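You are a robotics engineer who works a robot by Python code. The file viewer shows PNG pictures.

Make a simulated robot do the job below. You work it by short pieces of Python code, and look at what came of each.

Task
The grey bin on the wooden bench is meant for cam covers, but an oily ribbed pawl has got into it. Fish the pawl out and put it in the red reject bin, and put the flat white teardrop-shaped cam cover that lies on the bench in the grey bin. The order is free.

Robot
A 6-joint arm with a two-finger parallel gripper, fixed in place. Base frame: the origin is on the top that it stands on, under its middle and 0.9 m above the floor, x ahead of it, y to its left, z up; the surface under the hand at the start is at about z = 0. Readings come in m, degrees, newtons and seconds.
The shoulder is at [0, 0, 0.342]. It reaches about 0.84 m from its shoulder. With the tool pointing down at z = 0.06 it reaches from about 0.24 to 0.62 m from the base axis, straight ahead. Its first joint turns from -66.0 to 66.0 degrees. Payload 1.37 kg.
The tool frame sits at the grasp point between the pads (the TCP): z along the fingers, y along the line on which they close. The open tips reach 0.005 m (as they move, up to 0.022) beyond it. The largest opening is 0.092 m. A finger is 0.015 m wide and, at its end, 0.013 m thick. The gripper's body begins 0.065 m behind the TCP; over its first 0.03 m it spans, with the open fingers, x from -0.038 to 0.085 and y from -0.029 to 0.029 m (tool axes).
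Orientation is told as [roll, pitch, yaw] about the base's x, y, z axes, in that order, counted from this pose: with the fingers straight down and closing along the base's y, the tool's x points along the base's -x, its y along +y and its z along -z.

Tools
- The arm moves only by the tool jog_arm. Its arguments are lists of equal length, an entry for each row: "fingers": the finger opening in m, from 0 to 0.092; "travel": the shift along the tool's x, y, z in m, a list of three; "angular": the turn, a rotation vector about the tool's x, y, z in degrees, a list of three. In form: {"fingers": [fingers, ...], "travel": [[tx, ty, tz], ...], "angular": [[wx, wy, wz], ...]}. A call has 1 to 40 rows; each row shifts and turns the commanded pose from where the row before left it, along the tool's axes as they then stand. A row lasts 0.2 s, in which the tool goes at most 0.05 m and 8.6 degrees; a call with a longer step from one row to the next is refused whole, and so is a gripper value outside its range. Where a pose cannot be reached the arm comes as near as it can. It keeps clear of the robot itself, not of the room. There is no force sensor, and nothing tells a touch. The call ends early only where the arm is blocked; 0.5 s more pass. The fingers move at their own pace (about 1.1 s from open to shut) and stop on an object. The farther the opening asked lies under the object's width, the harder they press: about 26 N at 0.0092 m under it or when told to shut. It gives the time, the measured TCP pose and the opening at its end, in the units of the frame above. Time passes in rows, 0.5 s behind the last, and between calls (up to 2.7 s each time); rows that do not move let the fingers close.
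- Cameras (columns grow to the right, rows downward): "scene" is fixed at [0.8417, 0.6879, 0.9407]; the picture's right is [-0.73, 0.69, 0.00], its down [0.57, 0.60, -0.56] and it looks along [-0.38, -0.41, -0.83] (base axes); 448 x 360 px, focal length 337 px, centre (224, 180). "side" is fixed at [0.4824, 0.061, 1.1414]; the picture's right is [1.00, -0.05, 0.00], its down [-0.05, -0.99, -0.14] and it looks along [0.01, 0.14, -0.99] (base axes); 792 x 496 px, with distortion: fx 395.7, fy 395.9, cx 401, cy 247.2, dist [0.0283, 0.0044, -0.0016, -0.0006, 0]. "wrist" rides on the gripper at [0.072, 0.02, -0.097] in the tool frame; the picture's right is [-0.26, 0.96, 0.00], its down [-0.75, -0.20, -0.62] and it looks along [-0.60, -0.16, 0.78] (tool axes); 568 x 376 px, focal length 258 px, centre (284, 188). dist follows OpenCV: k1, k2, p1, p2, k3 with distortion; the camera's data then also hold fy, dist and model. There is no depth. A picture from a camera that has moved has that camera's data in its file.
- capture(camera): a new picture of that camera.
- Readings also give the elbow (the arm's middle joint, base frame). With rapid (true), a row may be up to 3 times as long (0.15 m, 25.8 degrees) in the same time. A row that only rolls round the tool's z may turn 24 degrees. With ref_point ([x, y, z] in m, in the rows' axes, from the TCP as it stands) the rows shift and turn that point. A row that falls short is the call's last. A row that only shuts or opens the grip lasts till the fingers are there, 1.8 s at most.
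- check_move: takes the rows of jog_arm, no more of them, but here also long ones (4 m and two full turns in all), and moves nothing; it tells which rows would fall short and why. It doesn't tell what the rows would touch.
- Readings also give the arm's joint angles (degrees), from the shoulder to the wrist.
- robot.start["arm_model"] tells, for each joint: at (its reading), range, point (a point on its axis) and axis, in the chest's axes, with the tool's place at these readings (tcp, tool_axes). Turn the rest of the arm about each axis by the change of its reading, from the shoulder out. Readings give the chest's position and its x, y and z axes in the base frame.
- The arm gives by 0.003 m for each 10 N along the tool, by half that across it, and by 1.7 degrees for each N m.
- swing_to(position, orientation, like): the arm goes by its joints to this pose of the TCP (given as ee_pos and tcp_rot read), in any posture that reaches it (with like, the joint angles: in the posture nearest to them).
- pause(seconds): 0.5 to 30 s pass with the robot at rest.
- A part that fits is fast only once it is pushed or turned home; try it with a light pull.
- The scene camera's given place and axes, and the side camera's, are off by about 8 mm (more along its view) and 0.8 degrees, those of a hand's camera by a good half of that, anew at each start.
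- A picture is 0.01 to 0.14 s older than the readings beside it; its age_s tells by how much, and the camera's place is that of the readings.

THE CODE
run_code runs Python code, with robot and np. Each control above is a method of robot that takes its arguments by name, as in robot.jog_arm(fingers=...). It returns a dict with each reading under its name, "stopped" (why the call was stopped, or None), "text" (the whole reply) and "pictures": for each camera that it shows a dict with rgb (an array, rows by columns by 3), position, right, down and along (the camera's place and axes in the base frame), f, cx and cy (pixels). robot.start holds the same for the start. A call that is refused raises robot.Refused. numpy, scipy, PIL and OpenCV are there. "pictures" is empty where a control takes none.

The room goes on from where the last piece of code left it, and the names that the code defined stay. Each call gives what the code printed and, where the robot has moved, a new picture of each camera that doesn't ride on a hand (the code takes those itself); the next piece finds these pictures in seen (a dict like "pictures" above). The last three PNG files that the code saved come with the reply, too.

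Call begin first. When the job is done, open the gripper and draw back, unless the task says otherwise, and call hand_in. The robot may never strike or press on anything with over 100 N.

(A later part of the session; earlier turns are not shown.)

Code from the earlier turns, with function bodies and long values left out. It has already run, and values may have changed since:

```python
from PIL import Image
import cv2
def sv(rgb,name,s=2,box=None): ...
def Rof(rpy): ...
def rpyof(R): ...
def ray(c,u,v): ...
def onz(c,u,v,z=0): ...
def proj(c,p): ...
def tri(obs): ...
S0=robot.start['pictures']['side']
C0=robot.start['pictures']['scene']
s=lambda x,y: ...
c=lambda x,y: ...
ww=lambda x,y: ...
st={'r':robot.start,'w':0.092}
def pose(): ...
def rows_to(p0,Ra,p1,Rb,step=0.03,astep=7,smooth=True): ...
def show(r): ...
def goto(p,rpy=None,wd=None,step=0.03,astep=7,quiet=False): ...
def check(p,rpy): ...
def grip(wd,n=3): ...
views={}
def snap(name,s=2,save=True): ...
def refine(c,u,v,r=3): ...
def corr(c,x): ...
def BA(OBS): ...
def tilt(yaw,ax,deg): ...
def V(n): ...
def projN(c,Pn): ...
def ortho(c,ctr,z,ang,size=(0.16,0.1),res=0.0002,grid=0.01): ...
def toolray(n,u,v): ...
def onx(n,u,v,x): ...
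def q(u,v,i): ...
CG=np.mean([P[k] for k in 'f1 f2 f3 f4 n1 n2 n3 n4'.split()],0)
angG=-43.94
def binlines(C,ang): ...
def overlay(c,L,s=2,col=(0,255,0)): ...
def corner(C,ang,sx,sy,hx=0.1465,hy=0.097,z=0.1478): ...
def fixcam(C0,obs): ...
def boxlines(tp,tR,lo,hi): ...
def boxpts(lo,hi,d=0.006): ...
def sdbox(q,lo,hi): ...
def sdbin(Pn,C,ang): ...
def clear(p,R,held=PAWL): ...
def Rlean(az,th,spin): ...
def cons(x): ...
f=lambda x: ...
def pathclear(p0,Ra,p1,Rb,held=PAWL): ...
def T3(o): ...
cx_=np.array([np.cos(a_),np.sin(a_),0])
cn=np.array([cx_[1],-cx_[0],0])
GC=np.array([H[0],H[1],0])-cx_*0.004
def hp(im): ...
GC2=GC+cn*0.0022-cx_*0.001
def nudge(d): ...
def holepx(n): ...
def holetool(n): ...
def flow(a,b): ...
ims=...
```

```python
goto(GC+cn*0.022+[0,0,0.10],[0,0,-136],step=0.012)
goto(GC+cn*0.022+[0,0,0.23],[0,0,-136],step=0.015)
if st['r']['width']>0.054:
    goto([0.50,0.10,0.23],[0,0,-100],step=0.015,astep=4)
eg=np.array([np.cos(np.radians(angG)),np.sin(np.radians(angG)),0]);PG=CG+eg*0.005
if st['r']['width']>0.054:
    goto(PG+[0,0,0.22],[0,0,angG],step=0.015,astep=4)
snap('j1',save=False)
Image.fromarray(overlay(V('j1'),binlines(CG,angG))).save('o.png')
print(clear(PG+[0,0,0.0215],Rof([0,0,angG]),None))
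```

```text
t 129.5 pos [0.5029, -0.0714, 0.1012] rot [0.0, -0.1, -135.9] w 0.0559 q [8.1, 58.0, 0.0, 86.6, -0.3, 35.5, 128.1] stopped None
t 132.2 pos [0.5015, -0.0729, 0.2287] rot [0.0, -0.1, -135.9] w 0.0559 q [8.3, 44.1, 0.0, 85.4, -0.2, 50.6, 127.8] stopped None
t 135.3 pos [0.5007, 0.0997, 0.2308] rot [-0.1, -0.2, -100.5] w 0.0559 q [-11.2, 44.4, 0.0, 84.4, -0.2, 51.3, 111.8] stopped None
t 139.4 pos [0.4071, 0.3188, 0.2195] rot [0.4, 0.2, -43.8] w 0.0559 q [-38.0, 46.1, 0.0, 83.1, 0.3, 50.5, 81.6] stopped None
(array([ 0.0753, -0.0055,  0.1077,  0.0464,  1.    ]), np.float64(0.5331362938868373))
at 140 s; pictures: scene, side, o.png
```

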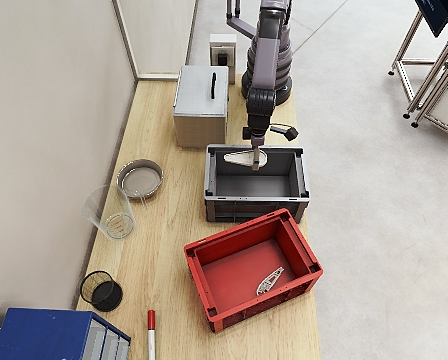

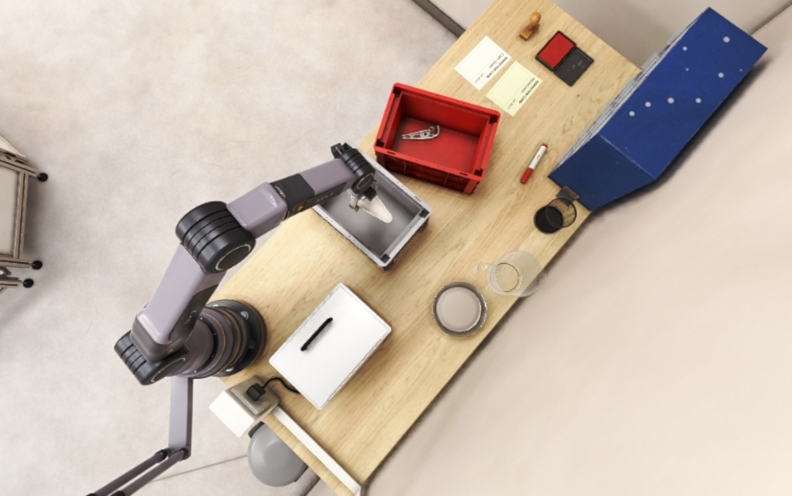

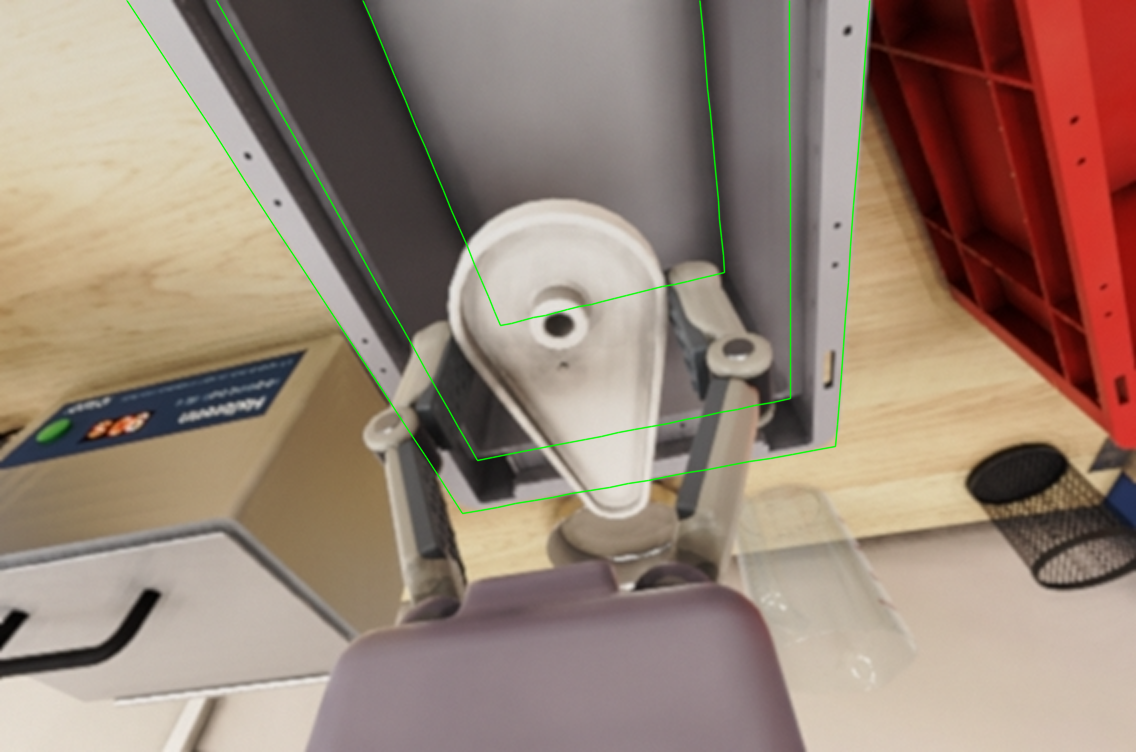

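```python
goto(PG+[0,0,0.06],[0,0,angG],step=0.015)
goto(PG+[0,0,0.027],[0,0,angG],step=0.007);snap('j2',save=False)
nudge([0,0,-0.0025]);snap('j3',save=False)
nudge([0,0,-0.002]);snap('j4',save=False)
for n in ('j2','j3','j4'): print(n,holetool(n),views[n]['position'],views[n]['tp'])
ims=[cv2.resize(np.asarray(views[n]['rgb'])[70:290,180:400],None,fx=2.5,fy=2.5,interpolation=cv2.INTER_CUBIC) for n in ('j2','j3','j4')]
Image.fromarray(np.hstack(ims)).save('g.png')
```

```text
t 142.9 pos [0.4079, 0.3214, 0.0602] rot [-0.3, 0.2, -43.8] w 0.0559 q [-38.2, 64.2, 0.0, 81.8, 0.2, 34.3, 81.8] stopped None
t 144.5 pos [0.4057, 0.3189, 0.0265] rot [0.3, -0.4, -43.9] w 0.0559 q [-38.3, 68.2, 0.0, 80.9, -0.5, 30.6, 82.6] stopped None
t 145.6 pos [0.4057, 0.3204, 0.0252] rot [0.3, -0.4, -43.9] w 0.0559 q [-38.3, 68.4, 0.0, 80.8, -0.5, 30.5, 82.6] stopped None
t 146.7 pos [0.4058, 0.3186, 0.0228] rot [0.3, -0.4, -43.9] w 0.0559 q [-38.3, 68.7, 0.0, 80.7, -0.5, 30.4, 82.6] stopped None
j2 (np.float64(278.6501435329317), np.float64(162.10439493793717)) [0.3668 0.3817 0.1242] [0.4058 0.3189 0.0268]
j3 (np.float64(278.631825012523), np.float64(162.09004007346803)) [0.3666 0.3816 0.1214] [0.4058 0.3205 0.0253]
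j4 (np.float64(278.6802631016956), np.float64(162.0925554179302)) [0.3675 0.3813 0.1188] [0.4057 0.3186 0.0228]
at 147 s; pictures: scene, side, g.png
```

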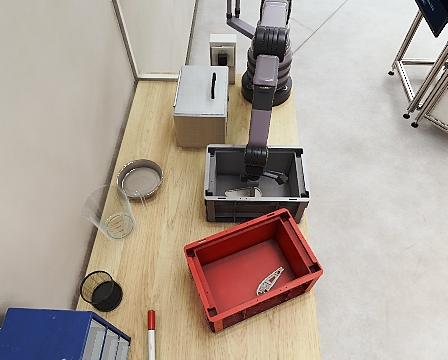

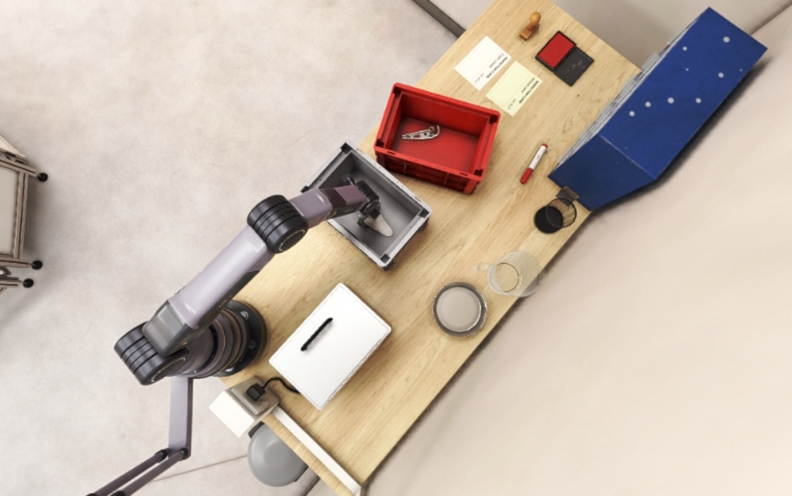

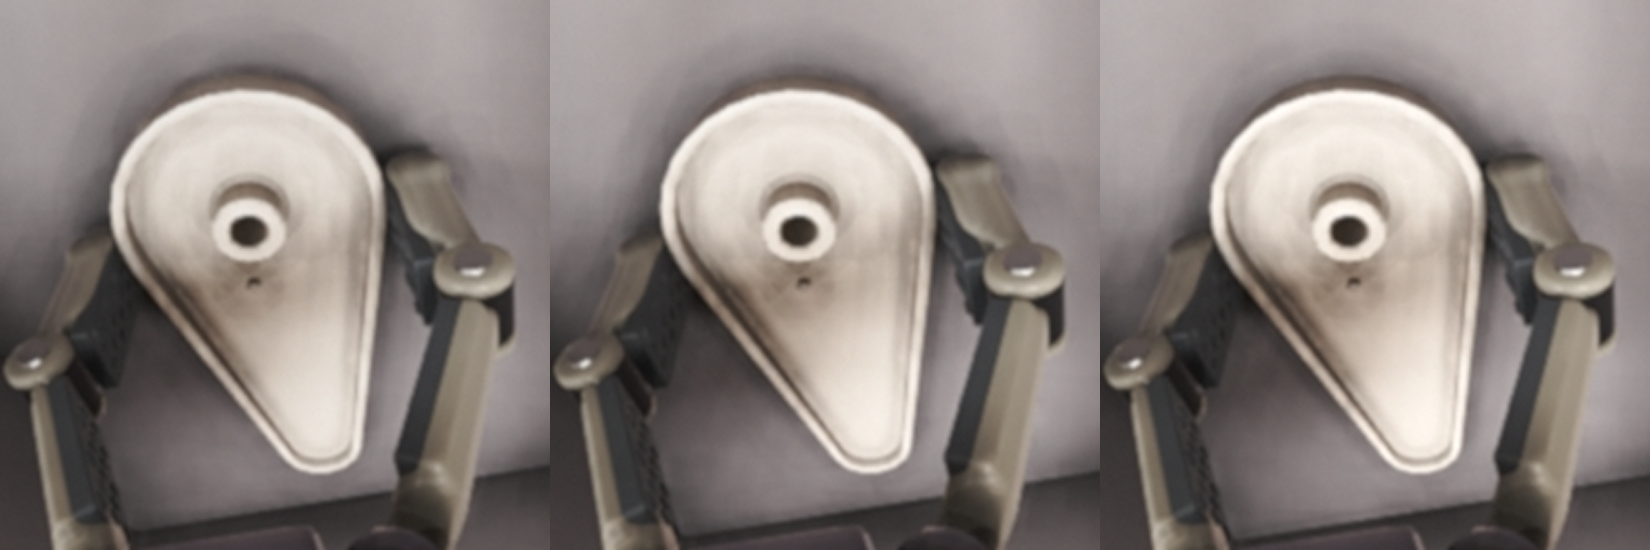

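```python
nudge([0,0,-0.001])
grip(0.068,4)
goto(PG+[0,0,0.07],[0,0,angG],step=0.01)
goto(PG+[0,0,0.26],[0,0,angG],step=0.025);snap('k1')
goto([0.313,0.207,0.388],[0,0,0],wd=0.092,step=0.025)
st['r']=robot.pause(seconds=1.5)
sd=robot.capture(camera='side')['pictures']['side'];sc=robot.capture(camera='scene')['pictures']['scene']
a=np.hstack([np.asarray(S0['rgb'])[0:460,200:780],np.asarray(sd['rgb'])[0:460,200:780]])
sv(a,'s.png',1.6)
sv(np.hstack([np.asarray(C0['rgb'])[20:,60:340],np.asarray(sc['rgb'])[20:,60:340]]),'c.png',3)
```

```text
t 147.7 pos [0.4057, 0.3186, 0.0223] rot [0.2, -0.4, -43.9] w 0.0559 q [-38.3, 68.8, 0.0, 80.5, -0.5, 30.5, 82.6] stopped None
t 149.1 pos [0.4043, 0.3181, 0.0217] rot [0.2, -0.4, -43.9] w 0.0682 q [-38.3, 68.9, 0.0, 80.5, -0.5, 30.5, 82.6] stopped None
t 151.0 pos [0.4096, 0.3206, 0.0687] rot [0.1, 0.2, -43.9] w 0.0682 q [-38.1, 63.1, 0.0, 82.0, 0.4, 34.9, 81.6] stopped None
t 153.3 pos [0.4057, 0.3209, 0.262] rot [-0.3, -0.2, -43.8] w 0.0682 q [-38.6, 42.9, 0.0, 80.3, -0.4, 57.1, 82.6] stopped None
t 156.1 pos [0.3127, 0.207, 0.3872] rot [0.3, 0.0, -0.1] w 0.0918 q [-33.4, 13.0, 0.0, 104.3, 0.2, 62.4, 33.4] stopped None
at 158 s; pictures: scene, side, k1.png, s.png, c.png
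```

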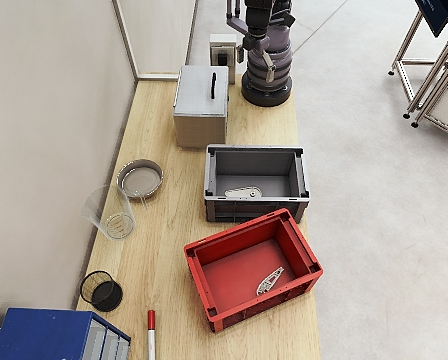

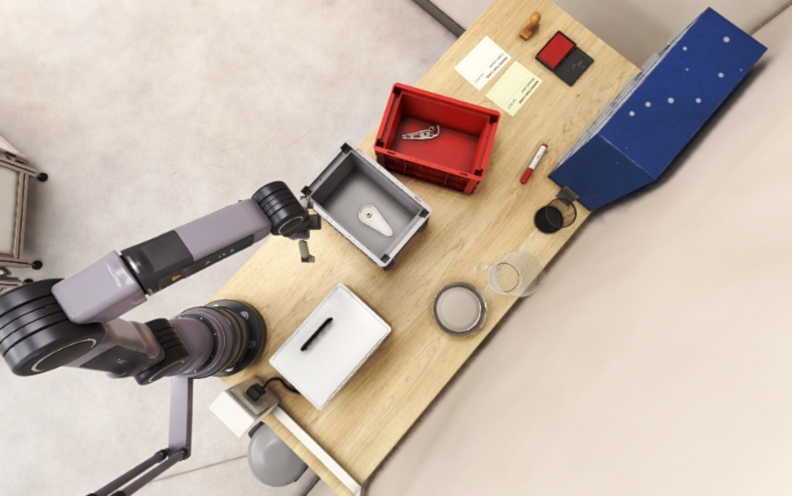

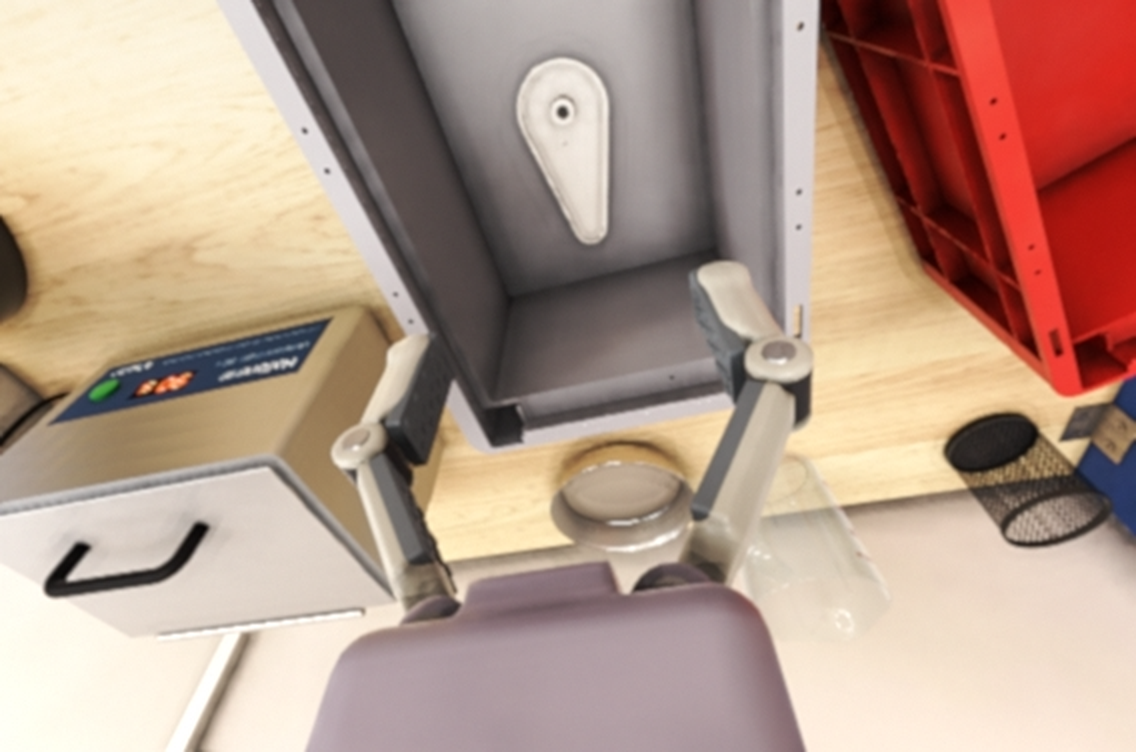

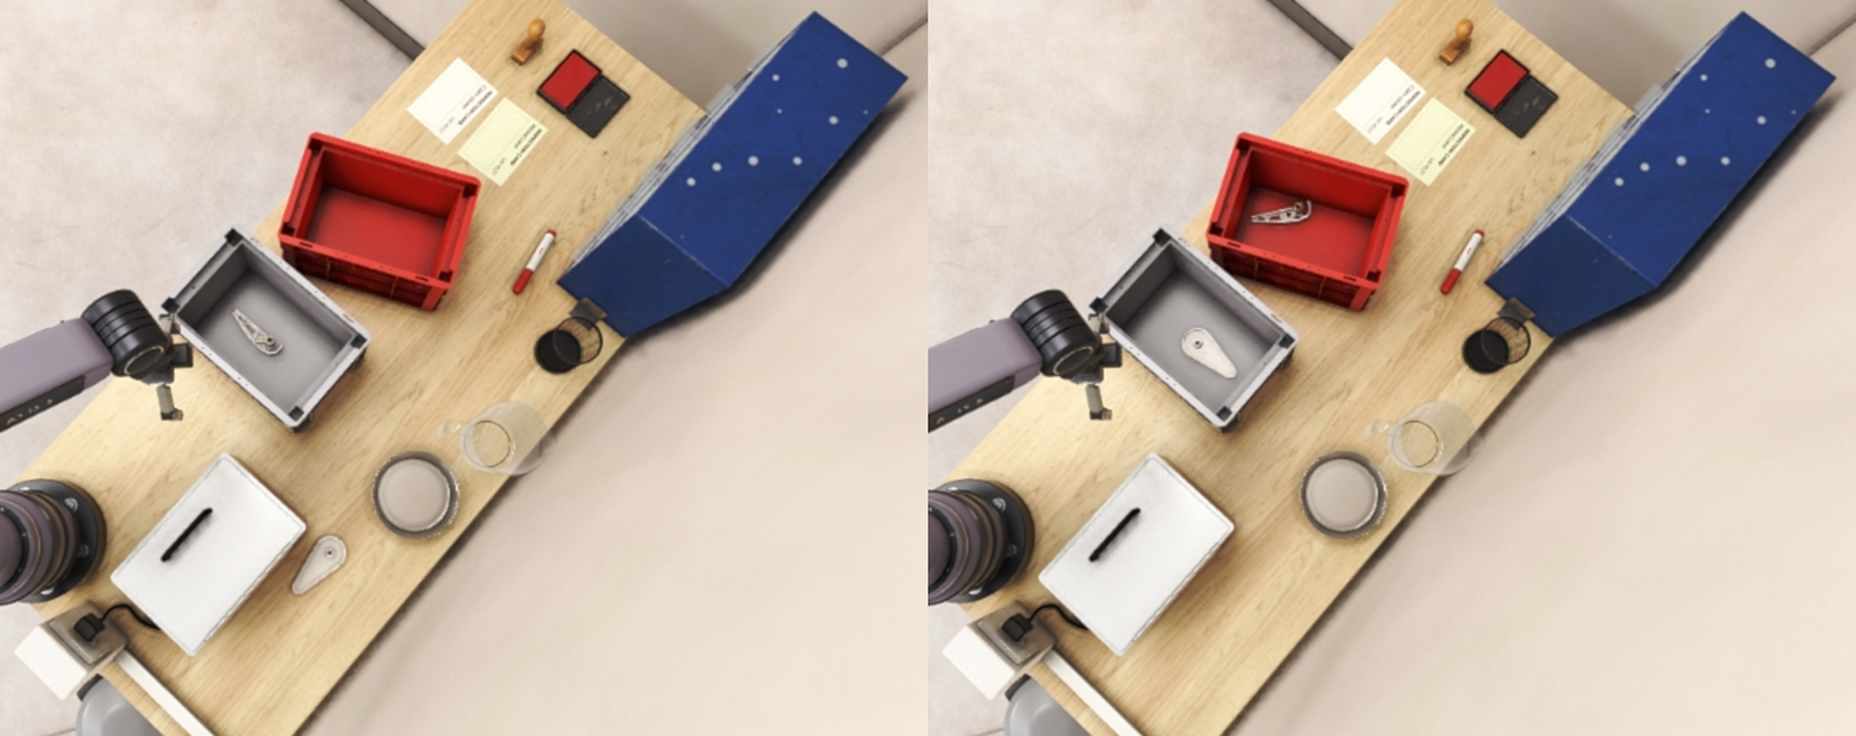

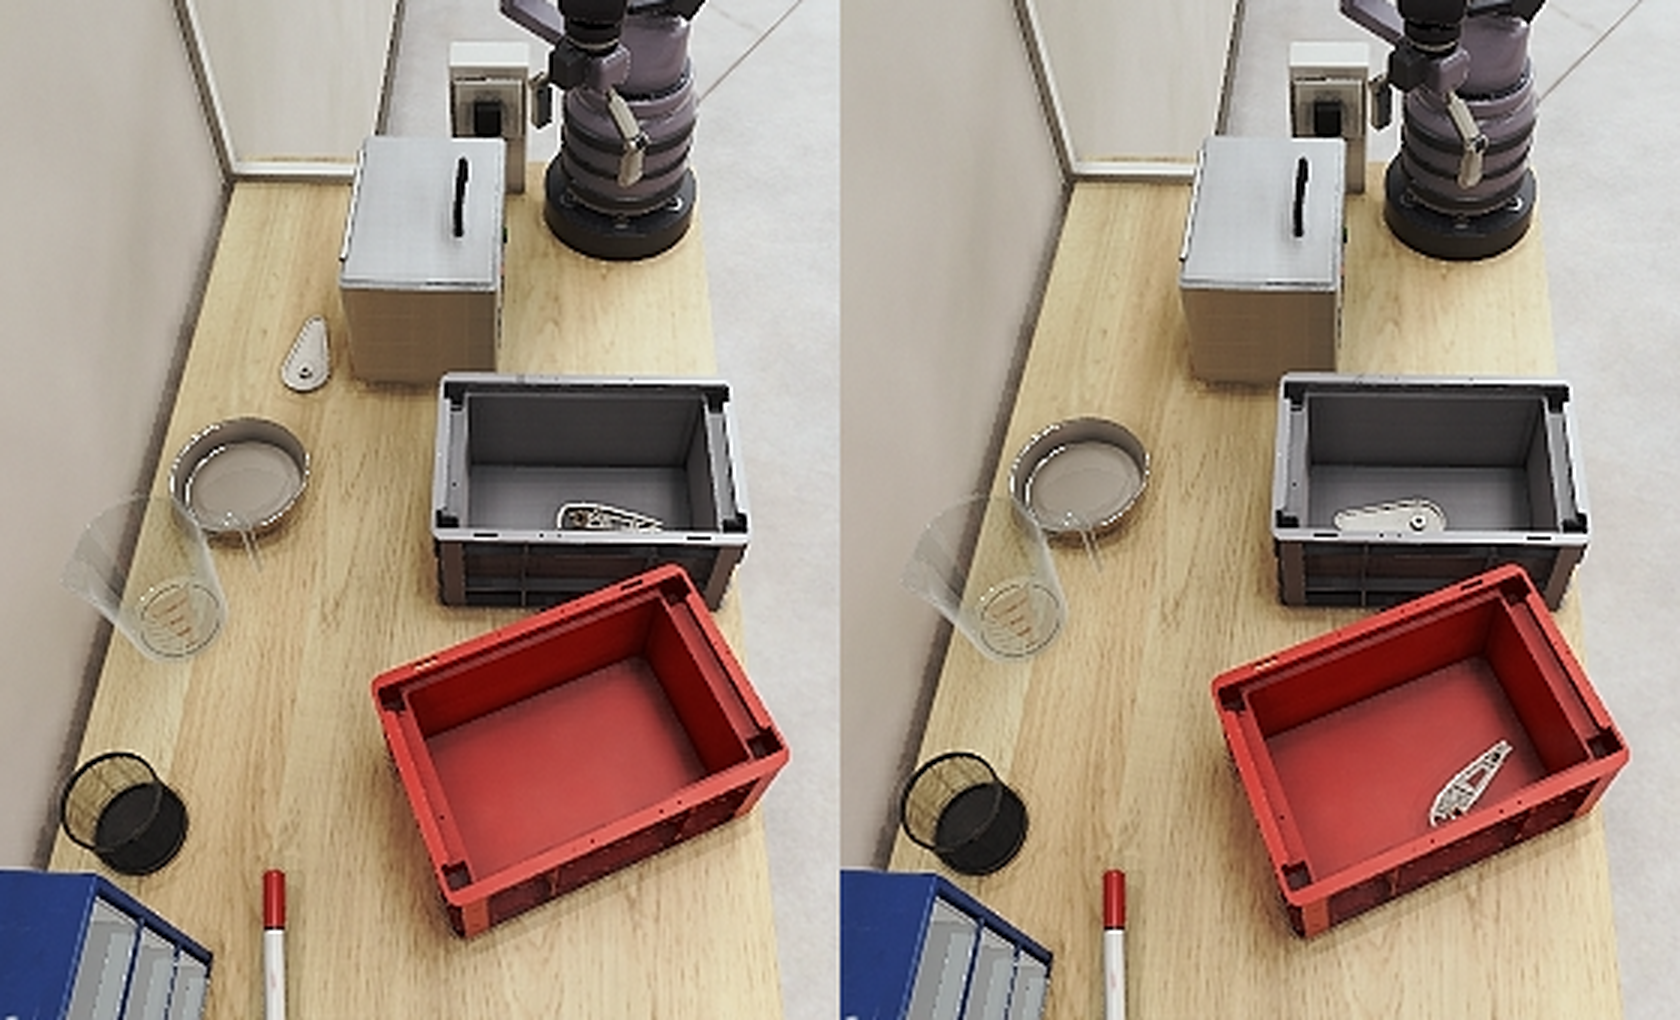

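Request:
hand_in()

```text
Handed in.
```

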